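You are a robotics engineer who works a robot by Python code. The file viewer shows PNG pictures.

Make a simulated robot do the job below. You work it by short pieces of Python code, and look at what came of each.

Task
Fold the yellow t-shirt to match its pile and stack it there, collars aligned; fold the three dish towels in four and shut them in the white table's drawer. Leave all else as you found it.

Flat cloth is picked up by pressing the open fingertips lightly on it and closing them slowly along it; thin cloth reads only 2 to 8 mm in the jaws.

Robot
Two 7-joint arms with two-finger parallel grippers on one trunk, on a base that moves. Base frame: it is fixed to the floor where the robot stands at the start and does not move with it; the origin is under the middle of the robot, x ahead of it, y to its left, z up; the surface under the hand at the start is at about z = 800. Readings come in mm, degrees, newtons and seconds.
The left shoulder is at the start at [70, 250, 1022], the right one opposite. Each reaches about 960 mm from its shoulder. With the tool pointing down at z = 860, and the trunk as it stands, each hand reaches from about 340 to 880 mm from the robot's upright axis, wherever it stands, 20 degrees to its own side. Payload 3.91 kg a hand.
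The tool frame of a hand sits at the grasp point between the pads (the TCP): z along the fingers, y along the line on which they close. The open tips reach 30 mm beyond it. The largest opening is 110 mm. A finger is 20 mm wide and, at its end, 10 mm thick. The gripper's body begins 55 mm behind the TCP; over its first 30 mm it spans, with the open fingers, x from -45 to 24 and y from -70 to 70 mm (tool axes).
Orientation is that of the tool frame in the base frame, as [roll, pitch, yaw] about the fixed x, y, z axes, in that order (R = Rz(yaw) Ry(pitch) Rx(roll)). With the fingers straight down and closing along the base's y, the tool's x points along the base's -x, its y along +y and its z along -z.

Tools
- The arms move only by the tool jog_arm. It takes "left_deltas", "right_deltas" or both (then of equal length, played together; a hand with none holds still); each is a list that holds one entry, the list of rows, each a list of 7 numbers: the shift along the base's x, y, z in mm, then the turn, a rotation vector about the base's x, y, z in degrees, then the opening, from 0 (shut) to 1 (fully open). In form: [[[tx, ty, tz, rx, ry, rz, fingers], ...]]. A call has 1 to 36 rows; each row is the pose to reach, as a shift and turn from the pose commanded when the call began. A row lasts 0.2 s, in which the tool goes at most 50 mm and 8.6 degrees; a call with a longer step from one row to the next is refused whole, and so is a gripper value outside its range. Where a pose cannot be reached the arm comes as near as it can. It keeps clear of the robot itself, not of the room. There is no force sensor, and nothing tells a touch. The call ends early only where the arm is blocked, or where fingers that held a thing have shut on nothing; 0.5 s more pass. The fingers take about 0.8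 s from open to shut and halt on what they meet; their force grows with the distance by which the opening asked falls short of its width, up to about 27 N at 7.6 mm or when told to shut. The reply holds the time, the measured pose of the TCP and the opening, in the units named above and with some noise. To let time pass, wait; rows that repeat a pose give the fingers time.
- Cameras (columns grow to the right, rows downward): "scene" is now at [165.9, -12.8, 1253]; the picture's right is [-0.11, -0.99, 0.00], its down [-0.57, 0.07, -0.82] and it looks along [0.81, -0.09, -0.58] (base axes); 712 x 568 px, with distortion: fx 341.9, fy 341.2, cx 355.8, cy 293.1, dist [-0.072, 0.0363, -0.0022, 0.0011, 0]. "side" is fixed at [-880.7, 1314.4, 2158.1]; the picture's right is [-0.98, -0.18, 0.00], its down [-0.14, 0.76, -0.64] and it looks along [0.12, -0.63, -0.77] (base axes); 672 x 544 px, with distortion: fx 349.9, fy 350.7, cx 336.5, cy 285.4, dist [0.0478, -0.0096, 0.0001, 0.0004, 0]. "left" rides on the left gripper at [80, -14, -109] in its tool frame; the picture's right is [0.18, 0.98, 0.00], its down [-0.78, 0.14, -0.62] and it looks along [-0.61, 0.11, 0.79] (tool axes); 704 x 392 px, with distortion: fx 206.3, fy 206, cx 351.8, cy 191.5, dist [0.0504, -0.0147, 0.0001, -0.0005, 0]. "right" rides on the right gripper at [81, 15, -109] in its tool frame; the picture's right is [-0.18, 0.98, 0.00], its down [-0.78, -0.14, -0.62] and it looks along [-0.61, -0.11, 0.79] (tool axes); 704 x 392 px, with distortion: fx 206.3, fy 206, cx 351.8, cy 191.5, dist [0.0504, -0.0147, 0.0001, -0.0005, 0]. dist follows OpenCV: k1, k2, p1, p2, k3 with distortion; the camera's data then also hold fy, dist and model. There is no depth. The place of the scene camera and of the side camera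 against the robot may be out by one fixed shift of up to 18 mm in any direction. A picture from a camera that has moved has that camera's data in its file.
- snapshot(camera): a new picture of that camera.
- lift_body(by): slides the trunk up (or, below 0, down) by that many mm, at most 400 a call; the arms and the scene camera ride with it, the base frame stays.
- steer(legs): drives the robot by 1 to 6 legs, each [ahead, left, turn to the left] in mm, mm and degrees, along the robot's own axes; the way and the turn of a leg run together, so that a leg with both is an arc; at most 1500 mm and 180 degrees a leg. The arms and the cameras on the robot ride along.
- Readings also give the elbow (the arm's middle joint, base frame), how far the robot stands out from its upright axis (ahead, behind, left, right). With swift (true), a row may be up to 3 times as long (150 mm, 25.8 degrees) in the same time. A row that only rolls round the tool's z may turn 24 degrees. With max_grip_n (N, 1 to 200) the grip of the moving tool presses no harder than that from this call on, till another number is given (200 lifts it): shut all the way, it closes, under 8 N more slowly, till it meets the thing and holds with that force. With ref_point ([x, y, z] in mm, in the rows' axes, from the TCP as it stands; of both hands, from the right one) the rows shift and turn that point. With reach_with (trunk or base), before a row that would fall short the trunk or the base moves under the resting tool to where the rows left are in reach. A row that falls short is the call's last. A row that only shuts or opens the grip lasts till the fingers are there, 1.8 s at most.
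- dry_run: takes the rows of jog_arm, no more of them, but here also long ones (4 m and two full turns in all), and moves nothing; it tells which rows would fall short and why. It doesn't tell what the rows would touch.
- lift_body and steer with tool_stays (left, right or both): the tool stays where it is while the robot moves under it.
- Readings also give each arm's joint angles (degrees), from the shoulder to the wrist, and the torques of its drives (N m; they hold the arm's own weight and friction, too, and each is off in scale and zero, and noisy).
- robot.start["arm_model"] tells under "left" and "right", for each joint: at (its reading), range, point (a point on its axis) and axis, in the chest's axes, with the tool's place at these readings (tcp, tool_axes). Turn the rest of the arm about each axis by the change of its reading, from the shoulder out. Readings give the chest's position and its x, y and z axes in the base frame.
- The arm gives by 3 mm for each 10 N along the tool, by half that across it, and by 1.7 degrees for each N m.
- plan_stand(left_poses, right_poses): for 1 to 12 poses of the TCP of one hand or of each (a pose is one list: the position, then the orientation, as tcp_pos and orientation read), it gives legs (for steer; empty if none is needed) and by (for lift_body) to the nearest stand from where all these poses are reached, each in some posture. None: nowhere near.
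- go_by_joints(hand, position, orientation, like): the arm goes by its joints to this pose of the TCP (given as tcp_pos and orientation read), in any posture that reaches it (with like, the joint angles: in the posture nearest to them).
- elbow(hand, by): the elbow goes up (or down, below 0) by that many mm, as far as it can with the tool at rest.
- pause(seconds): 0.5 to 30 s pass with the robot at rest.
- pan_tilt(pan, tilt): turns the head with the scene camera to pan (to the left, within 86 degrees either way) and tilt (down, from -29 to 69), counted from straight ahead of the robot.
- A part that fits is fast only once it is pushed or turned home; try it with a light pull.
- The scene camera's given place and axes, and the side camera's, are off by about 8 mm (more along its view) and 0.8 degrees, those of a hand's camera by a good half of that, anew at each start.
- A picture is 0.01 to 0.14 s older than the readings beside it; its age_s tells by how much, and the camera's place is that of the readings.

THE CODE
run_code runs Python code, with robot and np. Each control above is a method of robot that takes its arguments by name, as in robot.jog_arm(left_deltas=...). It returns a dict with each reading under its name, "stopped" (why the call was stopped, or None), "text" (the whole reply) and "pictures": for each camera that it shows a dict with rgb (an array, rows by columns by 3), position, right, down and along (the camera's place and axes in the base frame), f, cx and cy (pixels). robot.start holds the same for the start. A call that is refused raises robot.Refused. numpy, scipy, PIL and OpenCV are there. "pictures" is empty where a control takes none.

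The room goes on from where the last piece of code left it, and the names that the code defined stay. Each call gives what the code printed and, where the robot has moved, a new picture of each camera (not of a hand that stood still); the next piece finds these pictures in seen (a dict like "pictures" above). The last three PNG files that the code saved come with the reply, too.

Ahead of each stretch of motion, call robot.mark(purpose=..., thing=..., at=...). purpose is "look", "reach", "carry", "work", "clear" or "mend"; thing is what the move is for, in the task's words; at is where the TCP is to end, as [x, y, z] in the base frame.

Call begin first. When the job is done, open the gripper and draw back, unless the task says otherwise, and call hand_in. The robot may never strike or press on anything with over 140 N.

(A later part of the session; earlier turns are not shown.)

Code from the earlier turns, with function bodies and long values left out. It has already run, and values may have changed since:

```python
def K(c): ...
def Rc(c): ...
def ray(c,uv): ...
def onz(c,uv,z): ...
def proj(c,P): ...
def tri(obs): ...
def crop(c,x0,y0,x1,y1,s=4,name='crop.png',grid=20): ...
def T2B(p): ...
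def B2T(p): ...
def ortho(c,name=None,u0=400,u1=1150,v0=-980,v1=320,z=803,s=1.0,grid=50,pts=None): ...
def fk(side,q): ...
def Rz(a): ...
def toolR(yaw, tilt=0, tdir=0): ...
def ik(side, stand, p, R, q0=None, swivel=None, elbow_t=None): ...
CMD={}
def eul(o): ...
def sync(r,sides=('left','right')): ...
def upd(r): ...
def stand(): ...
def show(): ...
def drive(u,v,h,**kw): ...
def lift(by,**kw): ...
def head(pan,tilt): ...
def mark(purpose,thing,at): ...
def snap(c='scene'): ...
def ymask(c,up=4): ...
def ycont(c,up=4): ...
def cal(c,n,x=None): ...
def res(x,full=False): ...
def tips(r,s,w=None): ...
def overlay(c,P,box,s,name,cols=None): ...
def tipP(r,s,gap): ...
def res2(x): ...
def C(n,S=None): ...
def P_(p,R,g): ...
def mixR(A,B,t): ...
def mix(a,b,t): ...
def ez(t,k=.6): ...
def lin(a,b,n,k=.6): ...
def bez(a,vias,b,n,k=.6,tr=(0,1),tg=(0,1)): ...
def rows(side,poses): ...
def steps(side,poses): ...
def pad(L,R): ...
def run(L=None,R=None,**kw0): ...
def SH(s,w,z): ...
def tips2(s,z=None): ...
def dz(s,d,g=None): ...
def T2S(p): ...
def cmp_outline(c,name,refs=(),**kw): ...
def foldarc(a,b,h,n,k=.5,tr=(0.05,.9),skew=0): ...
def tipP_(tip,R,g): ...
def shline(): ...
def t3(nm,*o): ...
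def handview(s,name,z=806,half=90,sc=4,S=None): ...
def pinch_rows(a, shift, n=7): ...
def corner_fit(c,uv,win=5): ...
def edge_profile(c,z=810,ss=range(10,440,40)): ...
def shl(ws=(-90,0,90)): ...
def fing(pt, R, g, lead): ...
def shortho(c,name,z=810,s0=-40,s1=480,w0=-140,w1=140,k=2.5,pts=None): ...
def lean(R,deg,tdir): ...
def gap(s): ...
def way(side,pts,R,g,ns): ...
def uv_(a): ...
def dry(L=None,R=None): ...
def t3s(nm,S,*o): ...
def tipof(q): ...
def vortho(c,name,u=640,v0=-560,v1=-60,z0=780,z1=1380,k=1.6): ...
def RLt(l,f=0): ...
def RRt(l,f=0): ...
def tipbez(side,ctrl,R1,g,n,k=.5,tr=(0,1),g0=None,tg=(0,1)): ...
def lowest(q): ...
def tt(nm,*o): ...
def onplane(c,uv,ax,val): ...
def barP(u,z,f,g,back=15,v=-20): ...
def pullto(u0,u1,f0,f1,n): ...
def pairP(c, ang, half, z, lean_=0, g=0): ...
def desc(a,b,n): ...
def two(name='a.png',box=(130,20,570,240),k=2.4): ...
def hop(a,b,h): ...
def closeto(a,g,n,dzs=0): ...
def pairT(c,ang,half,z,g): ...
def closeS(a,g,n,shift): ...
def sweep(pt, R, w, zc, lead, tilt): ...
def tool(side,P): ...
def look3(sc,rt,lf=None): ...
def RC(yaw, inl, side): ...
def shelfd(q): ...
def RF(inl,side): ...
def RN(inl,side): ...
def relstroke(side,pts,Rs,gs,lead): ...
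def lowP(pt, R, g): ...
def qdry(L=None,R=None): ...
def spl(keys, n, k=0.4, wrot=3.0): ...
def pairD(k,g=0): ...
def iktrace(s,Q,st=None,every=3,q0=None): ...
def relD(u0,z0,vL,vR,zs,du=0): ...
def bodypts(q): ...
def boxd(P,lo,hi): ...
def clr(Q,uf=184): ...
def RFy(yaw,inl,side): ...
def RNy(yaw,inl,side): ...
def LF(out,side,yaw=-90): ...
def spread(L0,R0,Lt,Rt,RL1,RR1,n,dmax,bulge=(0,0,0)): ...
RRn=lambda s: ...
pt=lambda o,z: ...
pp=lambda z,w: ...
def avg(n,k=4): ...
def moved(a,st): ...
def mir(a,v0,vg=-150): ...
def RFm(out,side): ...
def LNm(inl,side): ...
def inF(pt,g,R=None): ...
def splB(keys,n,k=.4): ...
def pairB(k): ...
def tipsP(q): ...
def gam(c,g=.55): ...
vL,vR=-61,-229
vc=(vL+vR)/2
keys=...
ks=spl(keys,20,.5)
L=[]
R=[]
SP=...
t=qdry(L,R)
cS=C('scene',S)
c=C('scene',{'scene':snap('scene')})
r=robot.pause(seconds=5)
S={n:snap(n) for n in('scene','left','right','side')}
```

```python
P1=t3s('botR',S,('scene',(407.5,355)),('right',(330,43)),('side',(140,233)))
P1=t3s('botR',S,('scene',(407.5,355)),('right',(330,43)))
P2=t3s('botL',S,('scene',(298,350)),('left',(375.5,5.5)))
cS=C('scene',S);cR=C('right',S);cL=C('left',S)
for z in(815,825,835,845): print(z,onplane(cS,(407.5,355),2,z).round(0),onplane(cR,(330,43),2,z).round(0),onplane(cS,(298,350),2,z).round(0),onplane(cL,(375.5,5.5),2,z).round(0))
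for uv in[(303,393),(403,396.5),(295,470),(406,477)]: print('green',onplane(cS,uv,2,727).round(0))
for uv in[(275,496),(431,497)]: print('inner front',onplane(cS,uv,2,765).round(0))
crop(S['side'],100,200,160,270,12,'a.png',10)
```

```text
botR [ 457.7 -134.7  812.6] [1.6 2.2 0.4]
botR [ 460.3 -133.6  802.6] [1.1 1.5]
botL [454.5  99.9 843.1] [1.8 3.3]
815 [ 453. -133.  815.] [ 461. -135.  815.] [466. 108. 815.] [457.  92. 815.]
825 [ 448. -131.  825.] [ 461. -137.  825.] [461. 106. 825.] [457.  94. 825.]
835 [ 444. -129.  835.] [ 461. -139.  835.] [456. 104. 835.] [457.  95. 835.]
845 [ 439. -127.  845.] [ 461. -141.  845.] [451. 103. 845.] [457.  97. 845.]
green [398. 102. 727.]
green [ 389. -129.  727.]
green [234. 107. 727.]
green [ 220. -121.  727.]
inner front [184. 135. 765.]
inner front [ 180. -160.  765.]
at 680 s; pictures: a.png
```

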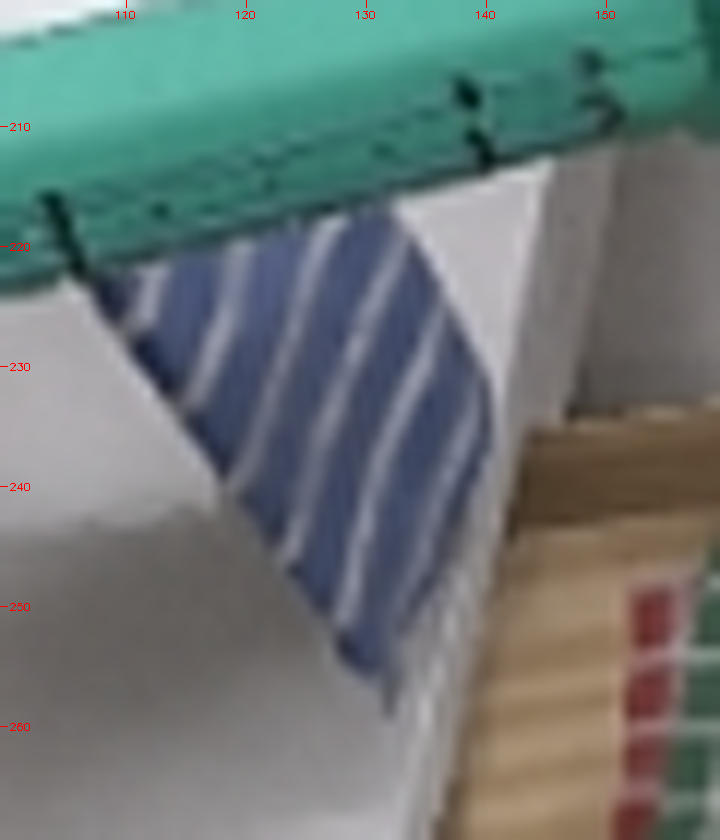

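```python
tl,tr_=tipof(CMD['left']),tipof(CMD['right']);m=(tl+tr_)/2;sp0=tl[1]-tr_[1]
VC=-19
keys=[(m[0],m[1],m[2],-4,-4,12,10),(436,VC-4,1138,-6,-6,12,10),(420,VC,1108,-8,-8,12,10),(411,VC,1071,-8,-8,12,10),(388,VC,1043,-8,-8,12,10),(313,VC,964,-8,-8,12,10),(236,VC,881,-8,-8,12,10)]
ks=spl(keys,27,.4);L=[];R=[]
for i,k in enumerate(ks):
    s_=min(1,(i+1)/6);SP=sp0+(188-sp0)*s_
    a,b=pairD(k);a['p'][2]-=5*s_;b['p'][2]+=5*s_;L.append(a);R.append(b)
t=qdry(L,R);print(t)
if 'every row' in t:
    mark('carry','blue dish towel',L[-1]['p'])
    run(L,R);show()
    S={n:snap(n) for n in('scene','left','right','side')}
    crop(gam(S['scene'],.75),250,340,450,530,5,'a.png',10);crop(gam(S['right'],.7),170,30,400,230,5,'b.png',20);crop(gam(S['left'],.8),310,20,540,220,5,'c.png',20)
```

```text
every row is in reach
t 685.6 stopped None stand [ -11.9  -17.8   -0.1 1296.4] out [480.0, 290.0, 550.0, 560.0]
  left tcp [239.5  79.5 905.9] cmd [240.1  81.2 905.1] w 2.7 elb [ 378.  456. 1198.] q [  75.   36. -121.  138.   53.  -60.   21.] tq [15.8  2.6  6.2  4.8  0.4 -1.3  0.1]
  right tcp [ 238.9 -116.5  916.3] cmd [ 240.1 -118.2  915.3] w 2.7 elb [ 363. -498. 1183.] q [  71.   38. -116.  140.   56.  -67.   18.] tq [13.6  3.6  4.9  8.2  0.9 -1.3 -0.1]
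at 686 s; pictures: scene, right, left, side, a.png, b.png, c.png
```

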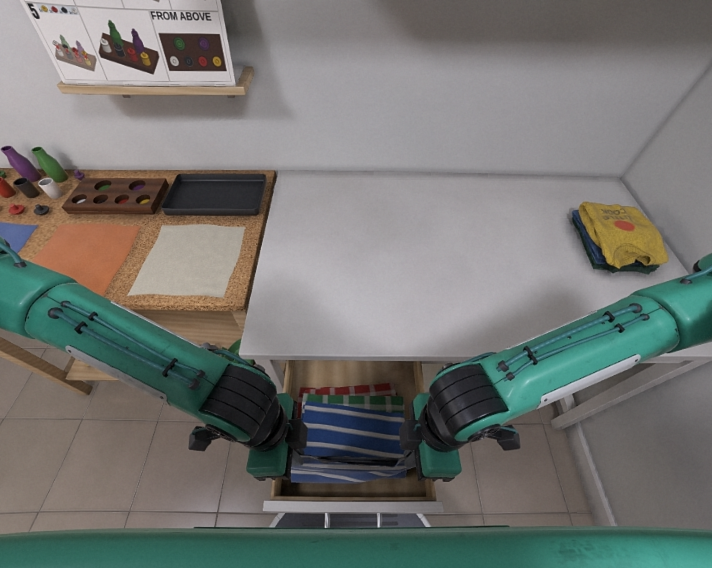

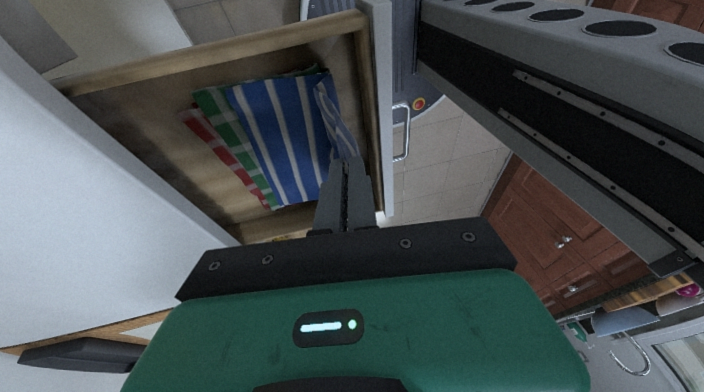

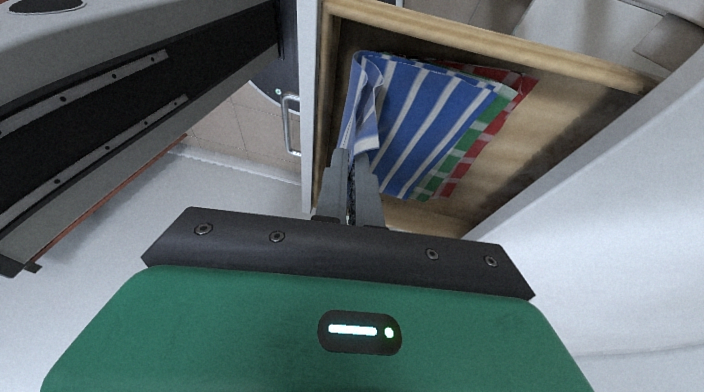

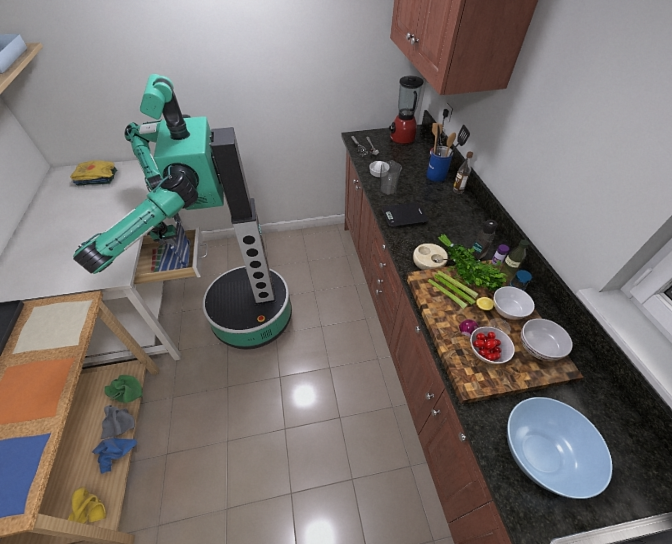

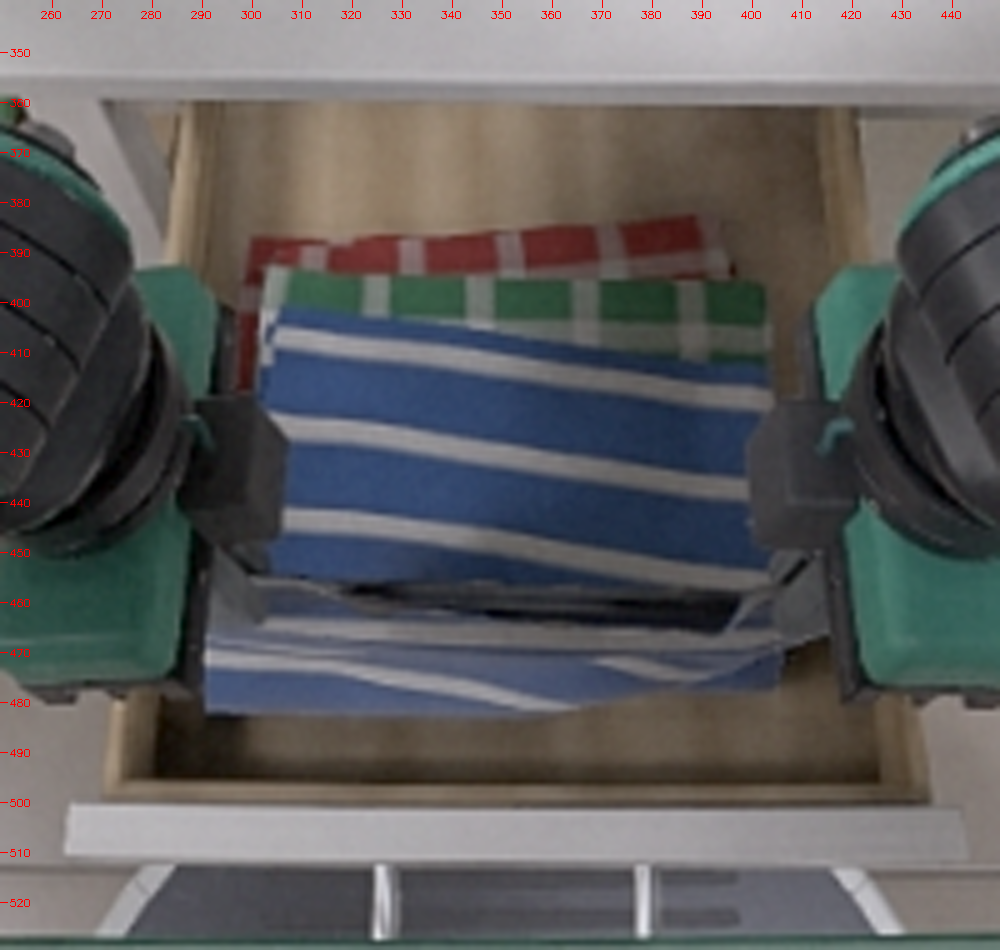

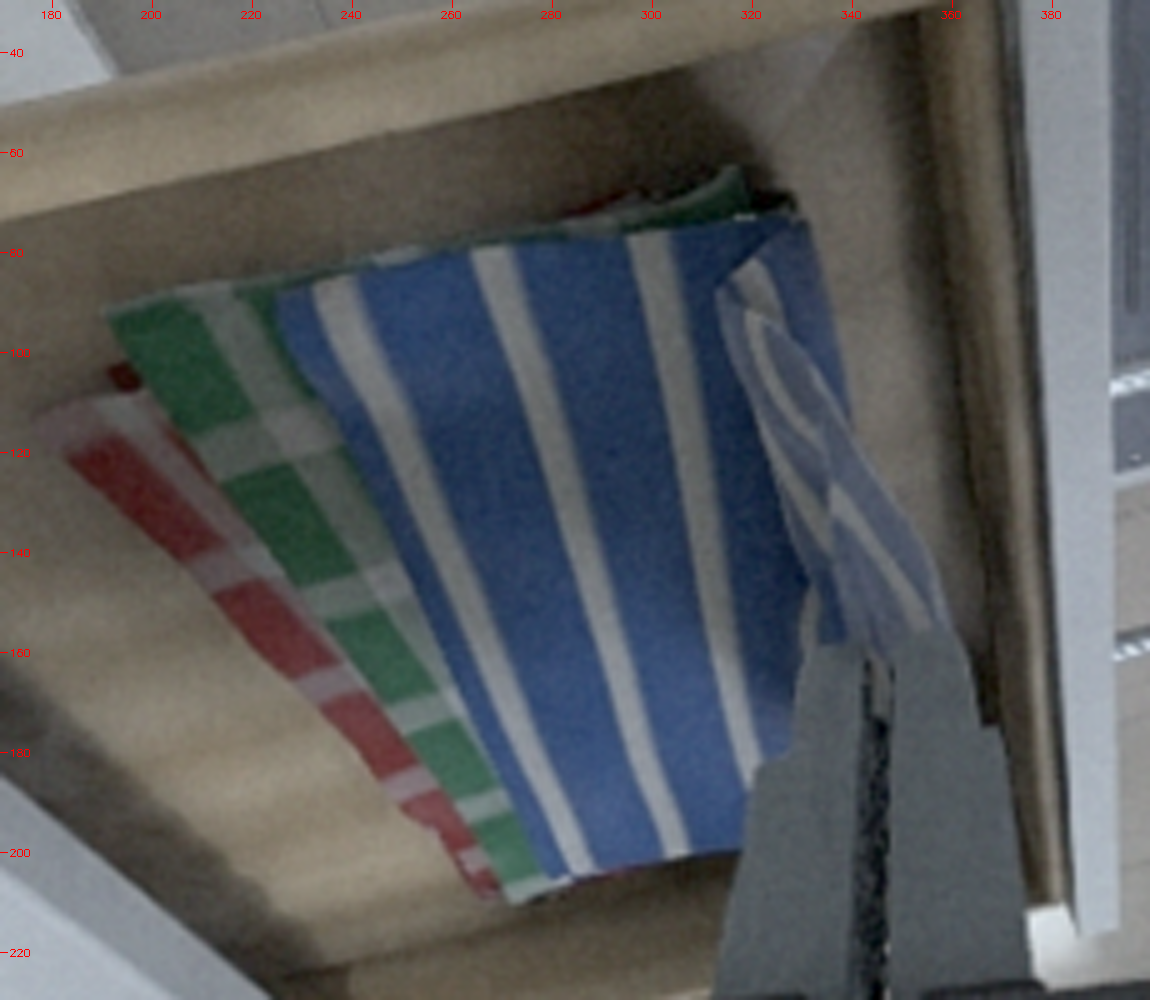

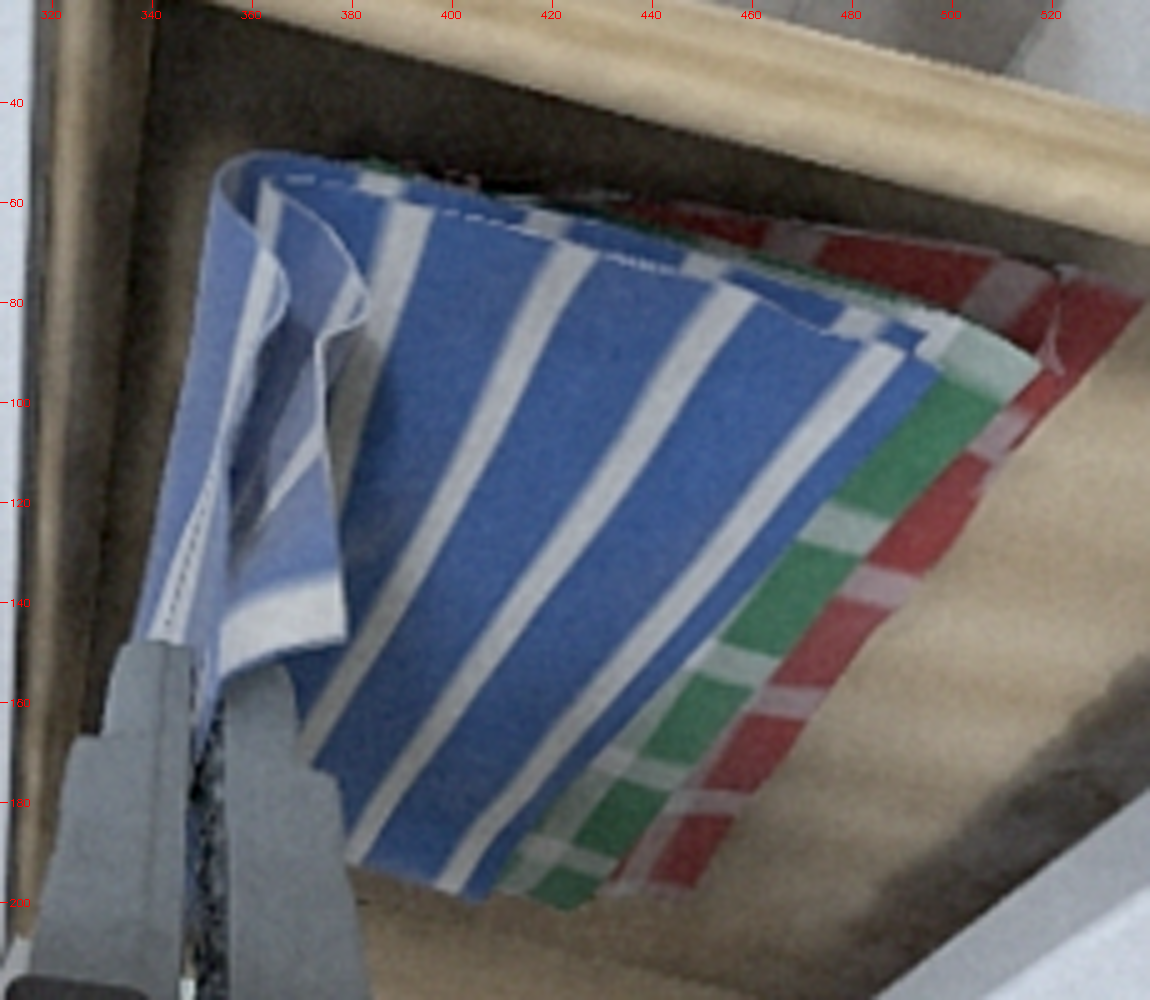

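```python
keys=[(236,VC,881,-8,-8,12,10),(262,VC,925,-8,-8,12,10),(325,VC,995,-8,-8,12,10),(395,VC,1058,-7,-7,12,10),(430,VC,1068,-6,-6,12,10)]
ks=spl(keys,16,.7);L=[];R=[]
for i,k in enumerate(ks):
    s_=min(1,(i+1)/3);SP=188-3*s_
    a,b=pairD(k);a['p'][2]-=4;b['p'][2]+=4;L.append(a);R.append(b)
t=qdry(L,R);print(t)
if 'every row' in t:
    mark('mend','blue dish towel',L[-1]['p'])
    run(L,R);show()
    S={n:snap(n) for n in('scene','left','right','side')}
    crop(gam(S['scene'],.75),250,270,460,500,4,'a.png',10);crop(gam(S['right'],.7),280,20,420,180,6,'b.png',10);crop(gam(S['left'],.8),300,0,440,160,6,'c.png',10)
```

```text
every row is in reach
t 689.4 stopped None stand [ -11.9  -17.8   -0.1 1297.3] out [510.0, 290.0, 570.0, 570.0]
  left tcp [ 432.3   79.  1093.5] cmd [ 433.1   79.7 1093.2] w 2.7 elb [ 375.  477. 1345.] q [  99.   40. -104.  123.  100.  -68.  -10.] tq [20.2 -0.4 11.  -1.2 -0.2 -0.8  0.1]
  right tcp [ 432.  -115.5 1101.1] cmd [ 433.1 -116.7 1101.4] w 2.7 elb [ 373. -511. 1322.] q [ 95.  41. -97. 123.  99. -76.  -9.] tq [17.9  0.4 10.4  0.   0.3 -1.1 -0.2]
at 691 s; pictures: scene, right, left, side, a.png, b.png, c.png
```

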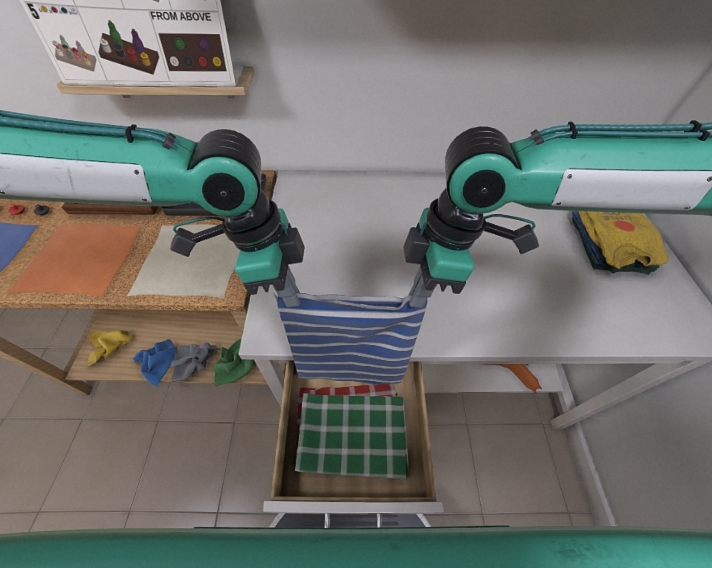

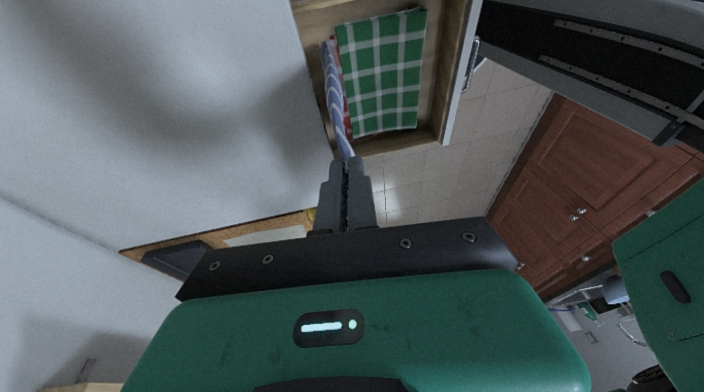

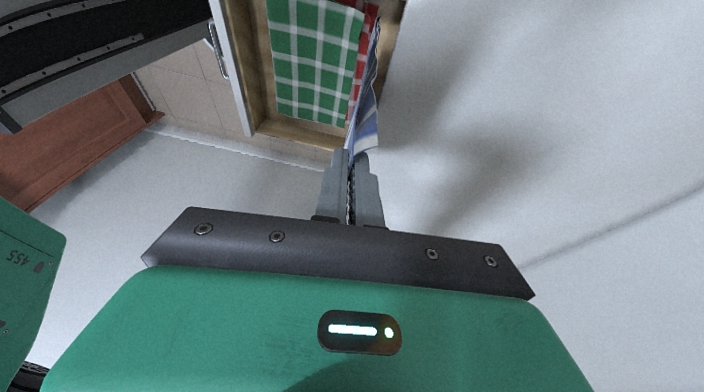

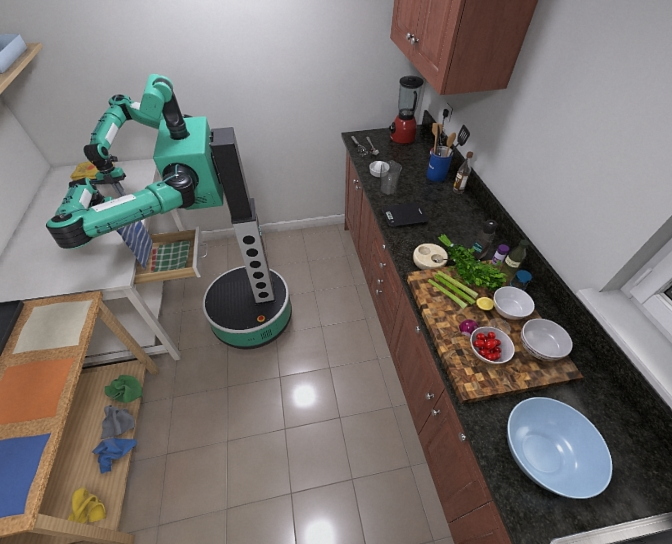

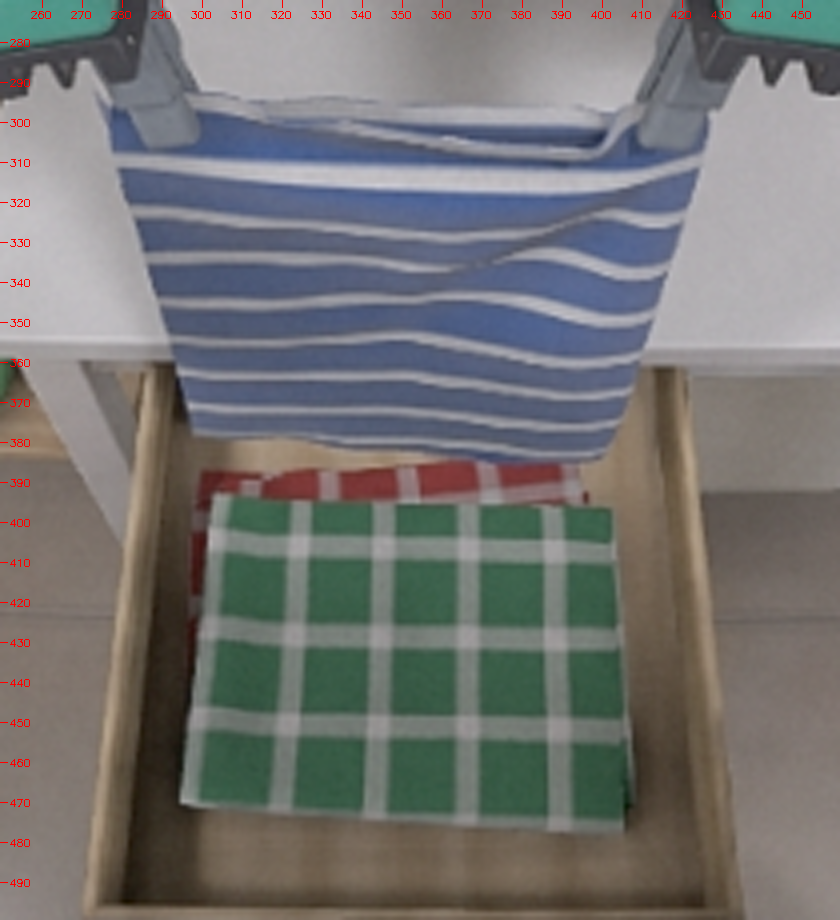

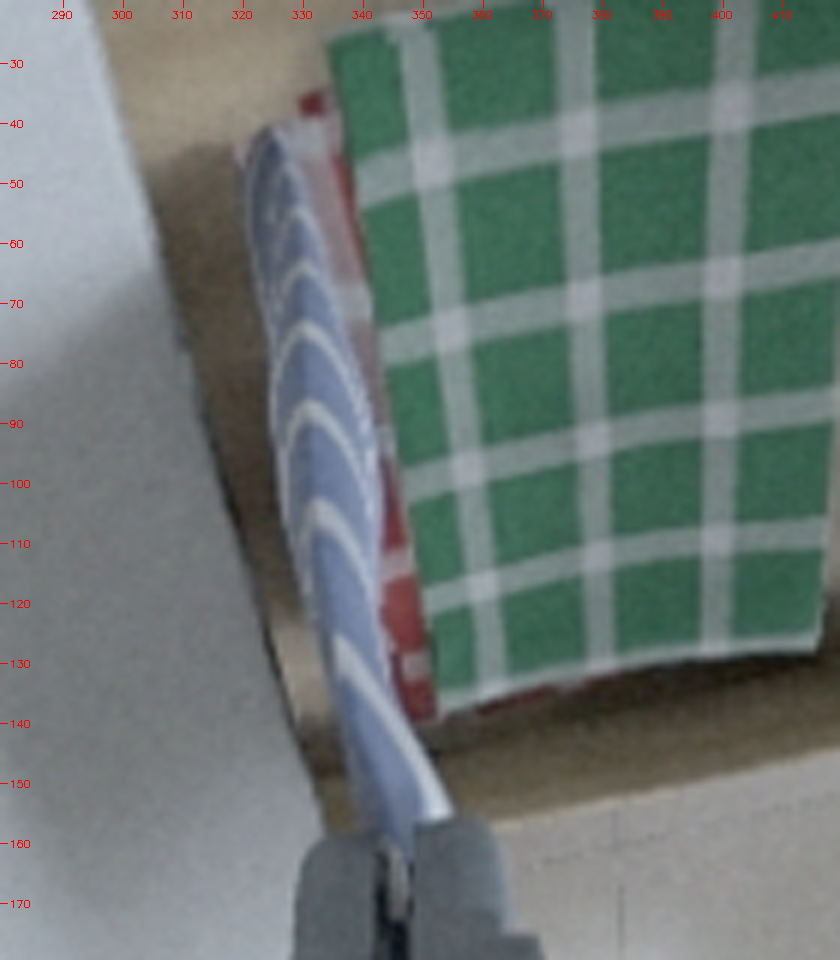

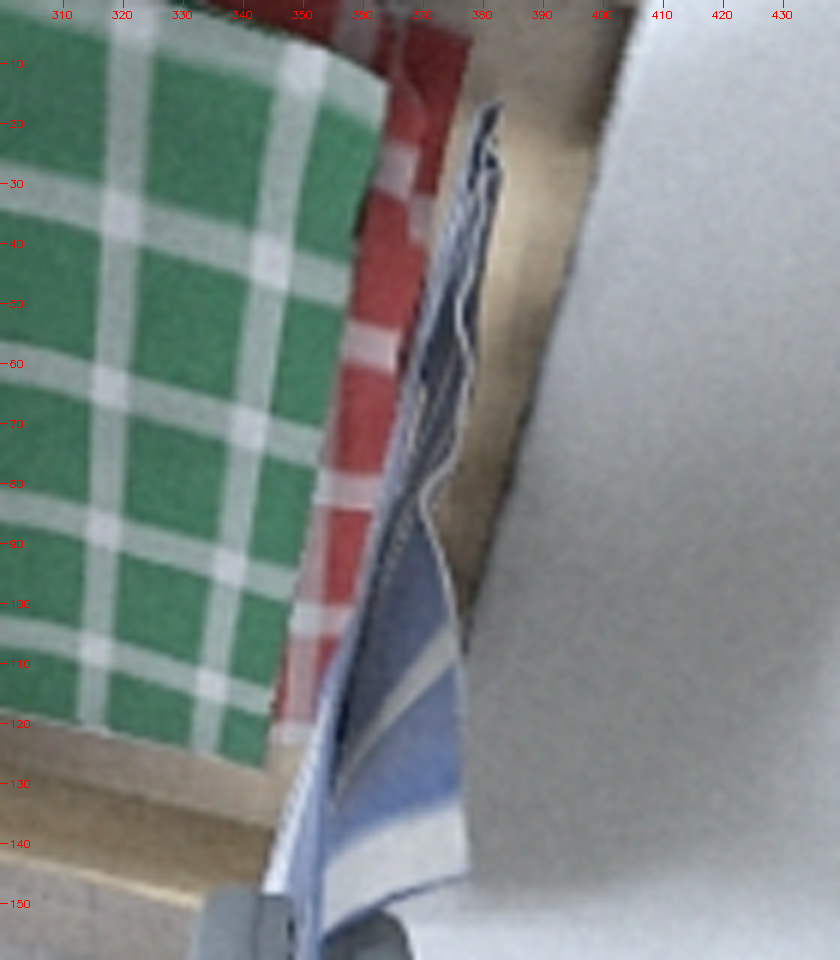

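```python
t3s('botL',S,('scene',(298,378)),('left',(383,16)));t3s('botR',S,('scene',(400,384)),('right',(325,40)))
kk=[(429,1063,-6),(427,1055,-6),(420,1049,-6),(398,1042,-7),(368,1027,-8),(342,1008,-9),(320,987,-10),(300,966,-11),(282,946,-12),(266,928,-13),(252,912,-14),(241,900,-15),(233,891,-16),(227,884,-16),(224,881,-16)]
L=[];R=[];SP=185
for u,z,f in kk:
    a,b=pairD((u,VC,z,f,f,12,10));a['p'][2]-=3;b['p'][2]+=3;L.append(a);R.append(b)
t=qdry(L,R);print(t)
if 'every row' in t:
    mark('mend','blue dish towel',L[-1]['p'])
    run(L,R);show()
    S={n:snap(n) for n in('scene','left','right','side')}
    crop(gam(S['scene'],.75),250,340,450,530,5,'a.png',10);crop(gam(S['right'],.7),150,30,400,230,4,'b.png',20);crop(gam(S['left'],.8),310,20,560,220,4,'c.png',20)
```

```text
botL [429.1 107.9 752.5] [2.7 4.8]
botR [ 425.5 -125.1  713.3] [0.9 1.3]
every row is in reach
t 694.3 stopped None stand [ -11.9  -17.8   -0.1 1297.3] out [480.0, 290.0, 550.0, 560.0]
  left tcp [232.   78.6 906.7] cmd [232.1  79.7 906.2] w 2.7 elb [ 381.  455. 1204.] q [  76.   36. -121.  136.   65.  -57.   16.] tq [15.9  1.4  7.1  4.9  0.1 -0.9  0.2]
  right tcp [ 231.  -115.   913.5] cmd [ 232.1 -116.7  912.4] w 2.7 elb [ 363. -498. 1184.] q [  71.   38. -115.  137.   66.  -64.   13.] tq [13.8  3.4  5.5  8.4  0.6 -0.8 -0.2]
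at 695 s; pictures: scene, right, left, side, a.png, b.png, c.png
```

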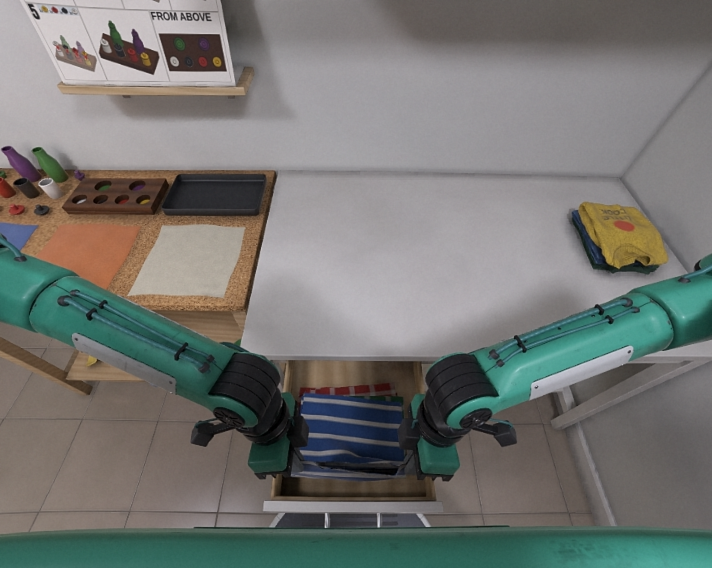

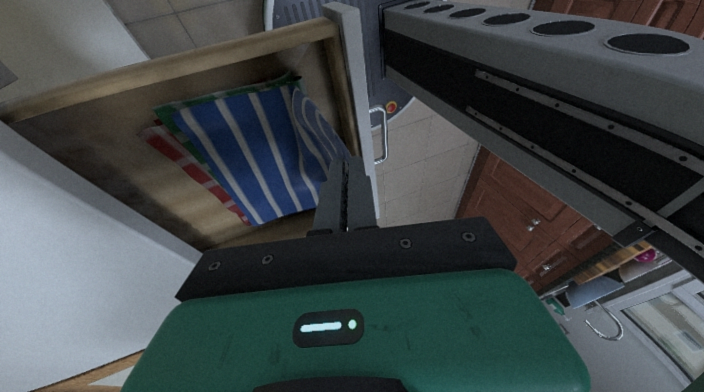

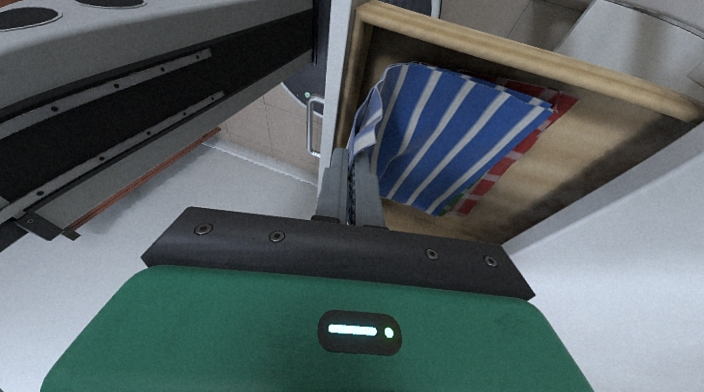

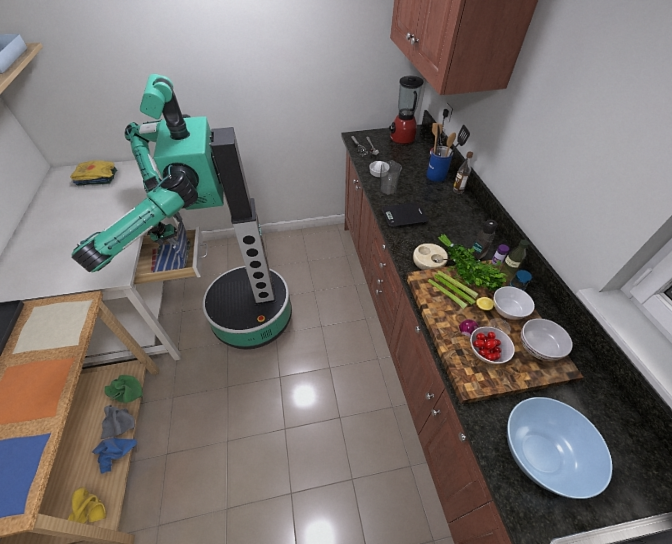

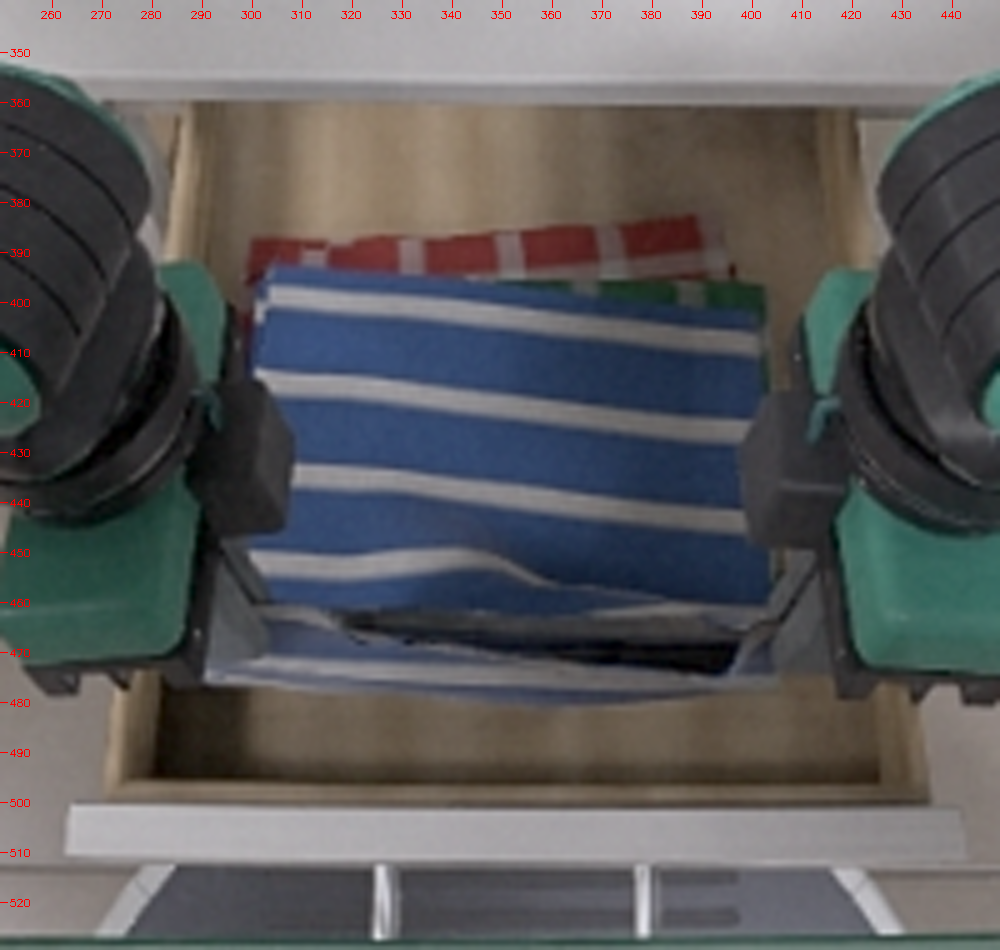

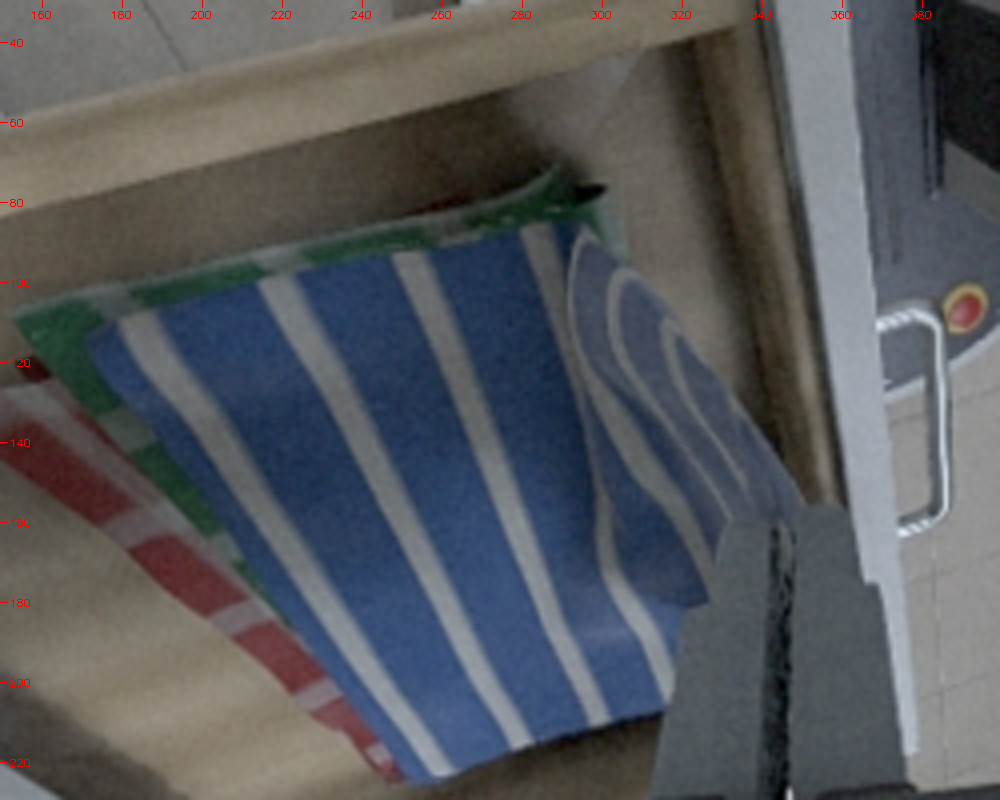

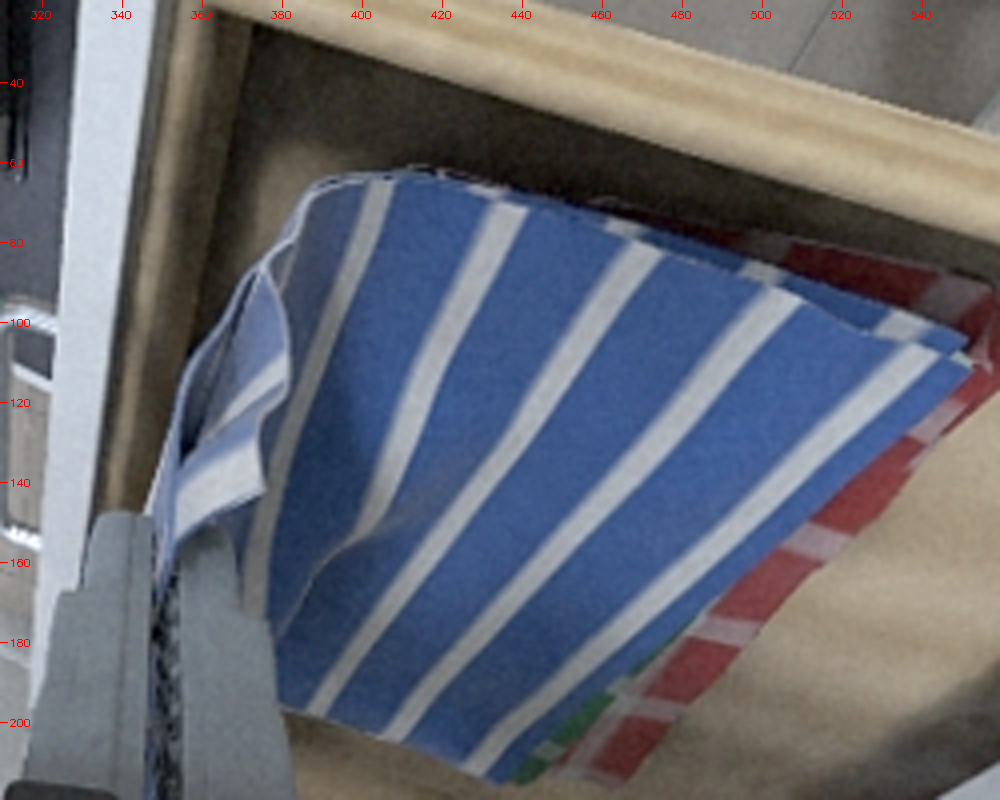

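```python
c=C('scene',S)
for uv in[(304,392.5),(401,403),(300,400),(402,409),(301,452.5)]: print(uv,onplane(c,uv,2,733).round(0))
def pair2(kl,kr):
    return tipP_(kl[:3],RLt(kl[4],kl[3]),0),tipP_(kr[:3],RRt(kr[4],kr[3]),0)
a0,b0=CMD['left'],CMD['right']
a1,b1=pair2((215,VC+92.5,865,-19,12),(194,VC-91,855,-23,10))
L=lin(a0,a1,5,.5);R=lin(b0,b1,5,.5)
t=qdry(L,R);print(t)
if 'every row' in t:
    mark('work','blue dish towel',R[-1]['p'])
    run(L,R);show()
    S={n:snap(n) for n in('scene','left','right','side')}
    crop(gam(S['scene'],.75),250,340,450,530,5,'a.png',10);crop(gam(S['right'],.7),120,30,400,250,4,'b.png',20);crop(gam(S['left'],.8),310,20,590,240,4,'c.png',20)
```

```text
(304, 392.5) [397.  99. 733.]
(401, 403) [ 371. -122.  733.]
(300, 400) [379. 107. 733.]
(402, 409) [ 358. -123.  733.]
(301, 452.5) [267.  96. 733.]
every row is in reach
t 696.0 stopped None stand [ -11.9  -17.8   -0.1 1297.3] out [480.0, 290.0, 550.0, 560.0]
  left tcp [224.2  78.8 893.2] cmd [224.6  79.7 892.7] w 2.7 elb [ 379.  454. 1195.] q [  74.   35. -122.  134.   67.  -55.   13.] tq [16.3  2.2  7.1  4.8  0.2 -1.1  0.1]
  right tcp [ 204.7 -113.1  882.9] cmd [ 205.5 -115.2  882.2] w 2.7 elb [ 355. -494. 1159.] q [  66.   38. -116.  133.   68.  -61.   10.] tq [12.8  3.   4.2  9.1  0.9 -1.2 -0.2]
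at 696 s; pictures: scene, right, left, side, a.png, b.png, c.png
```

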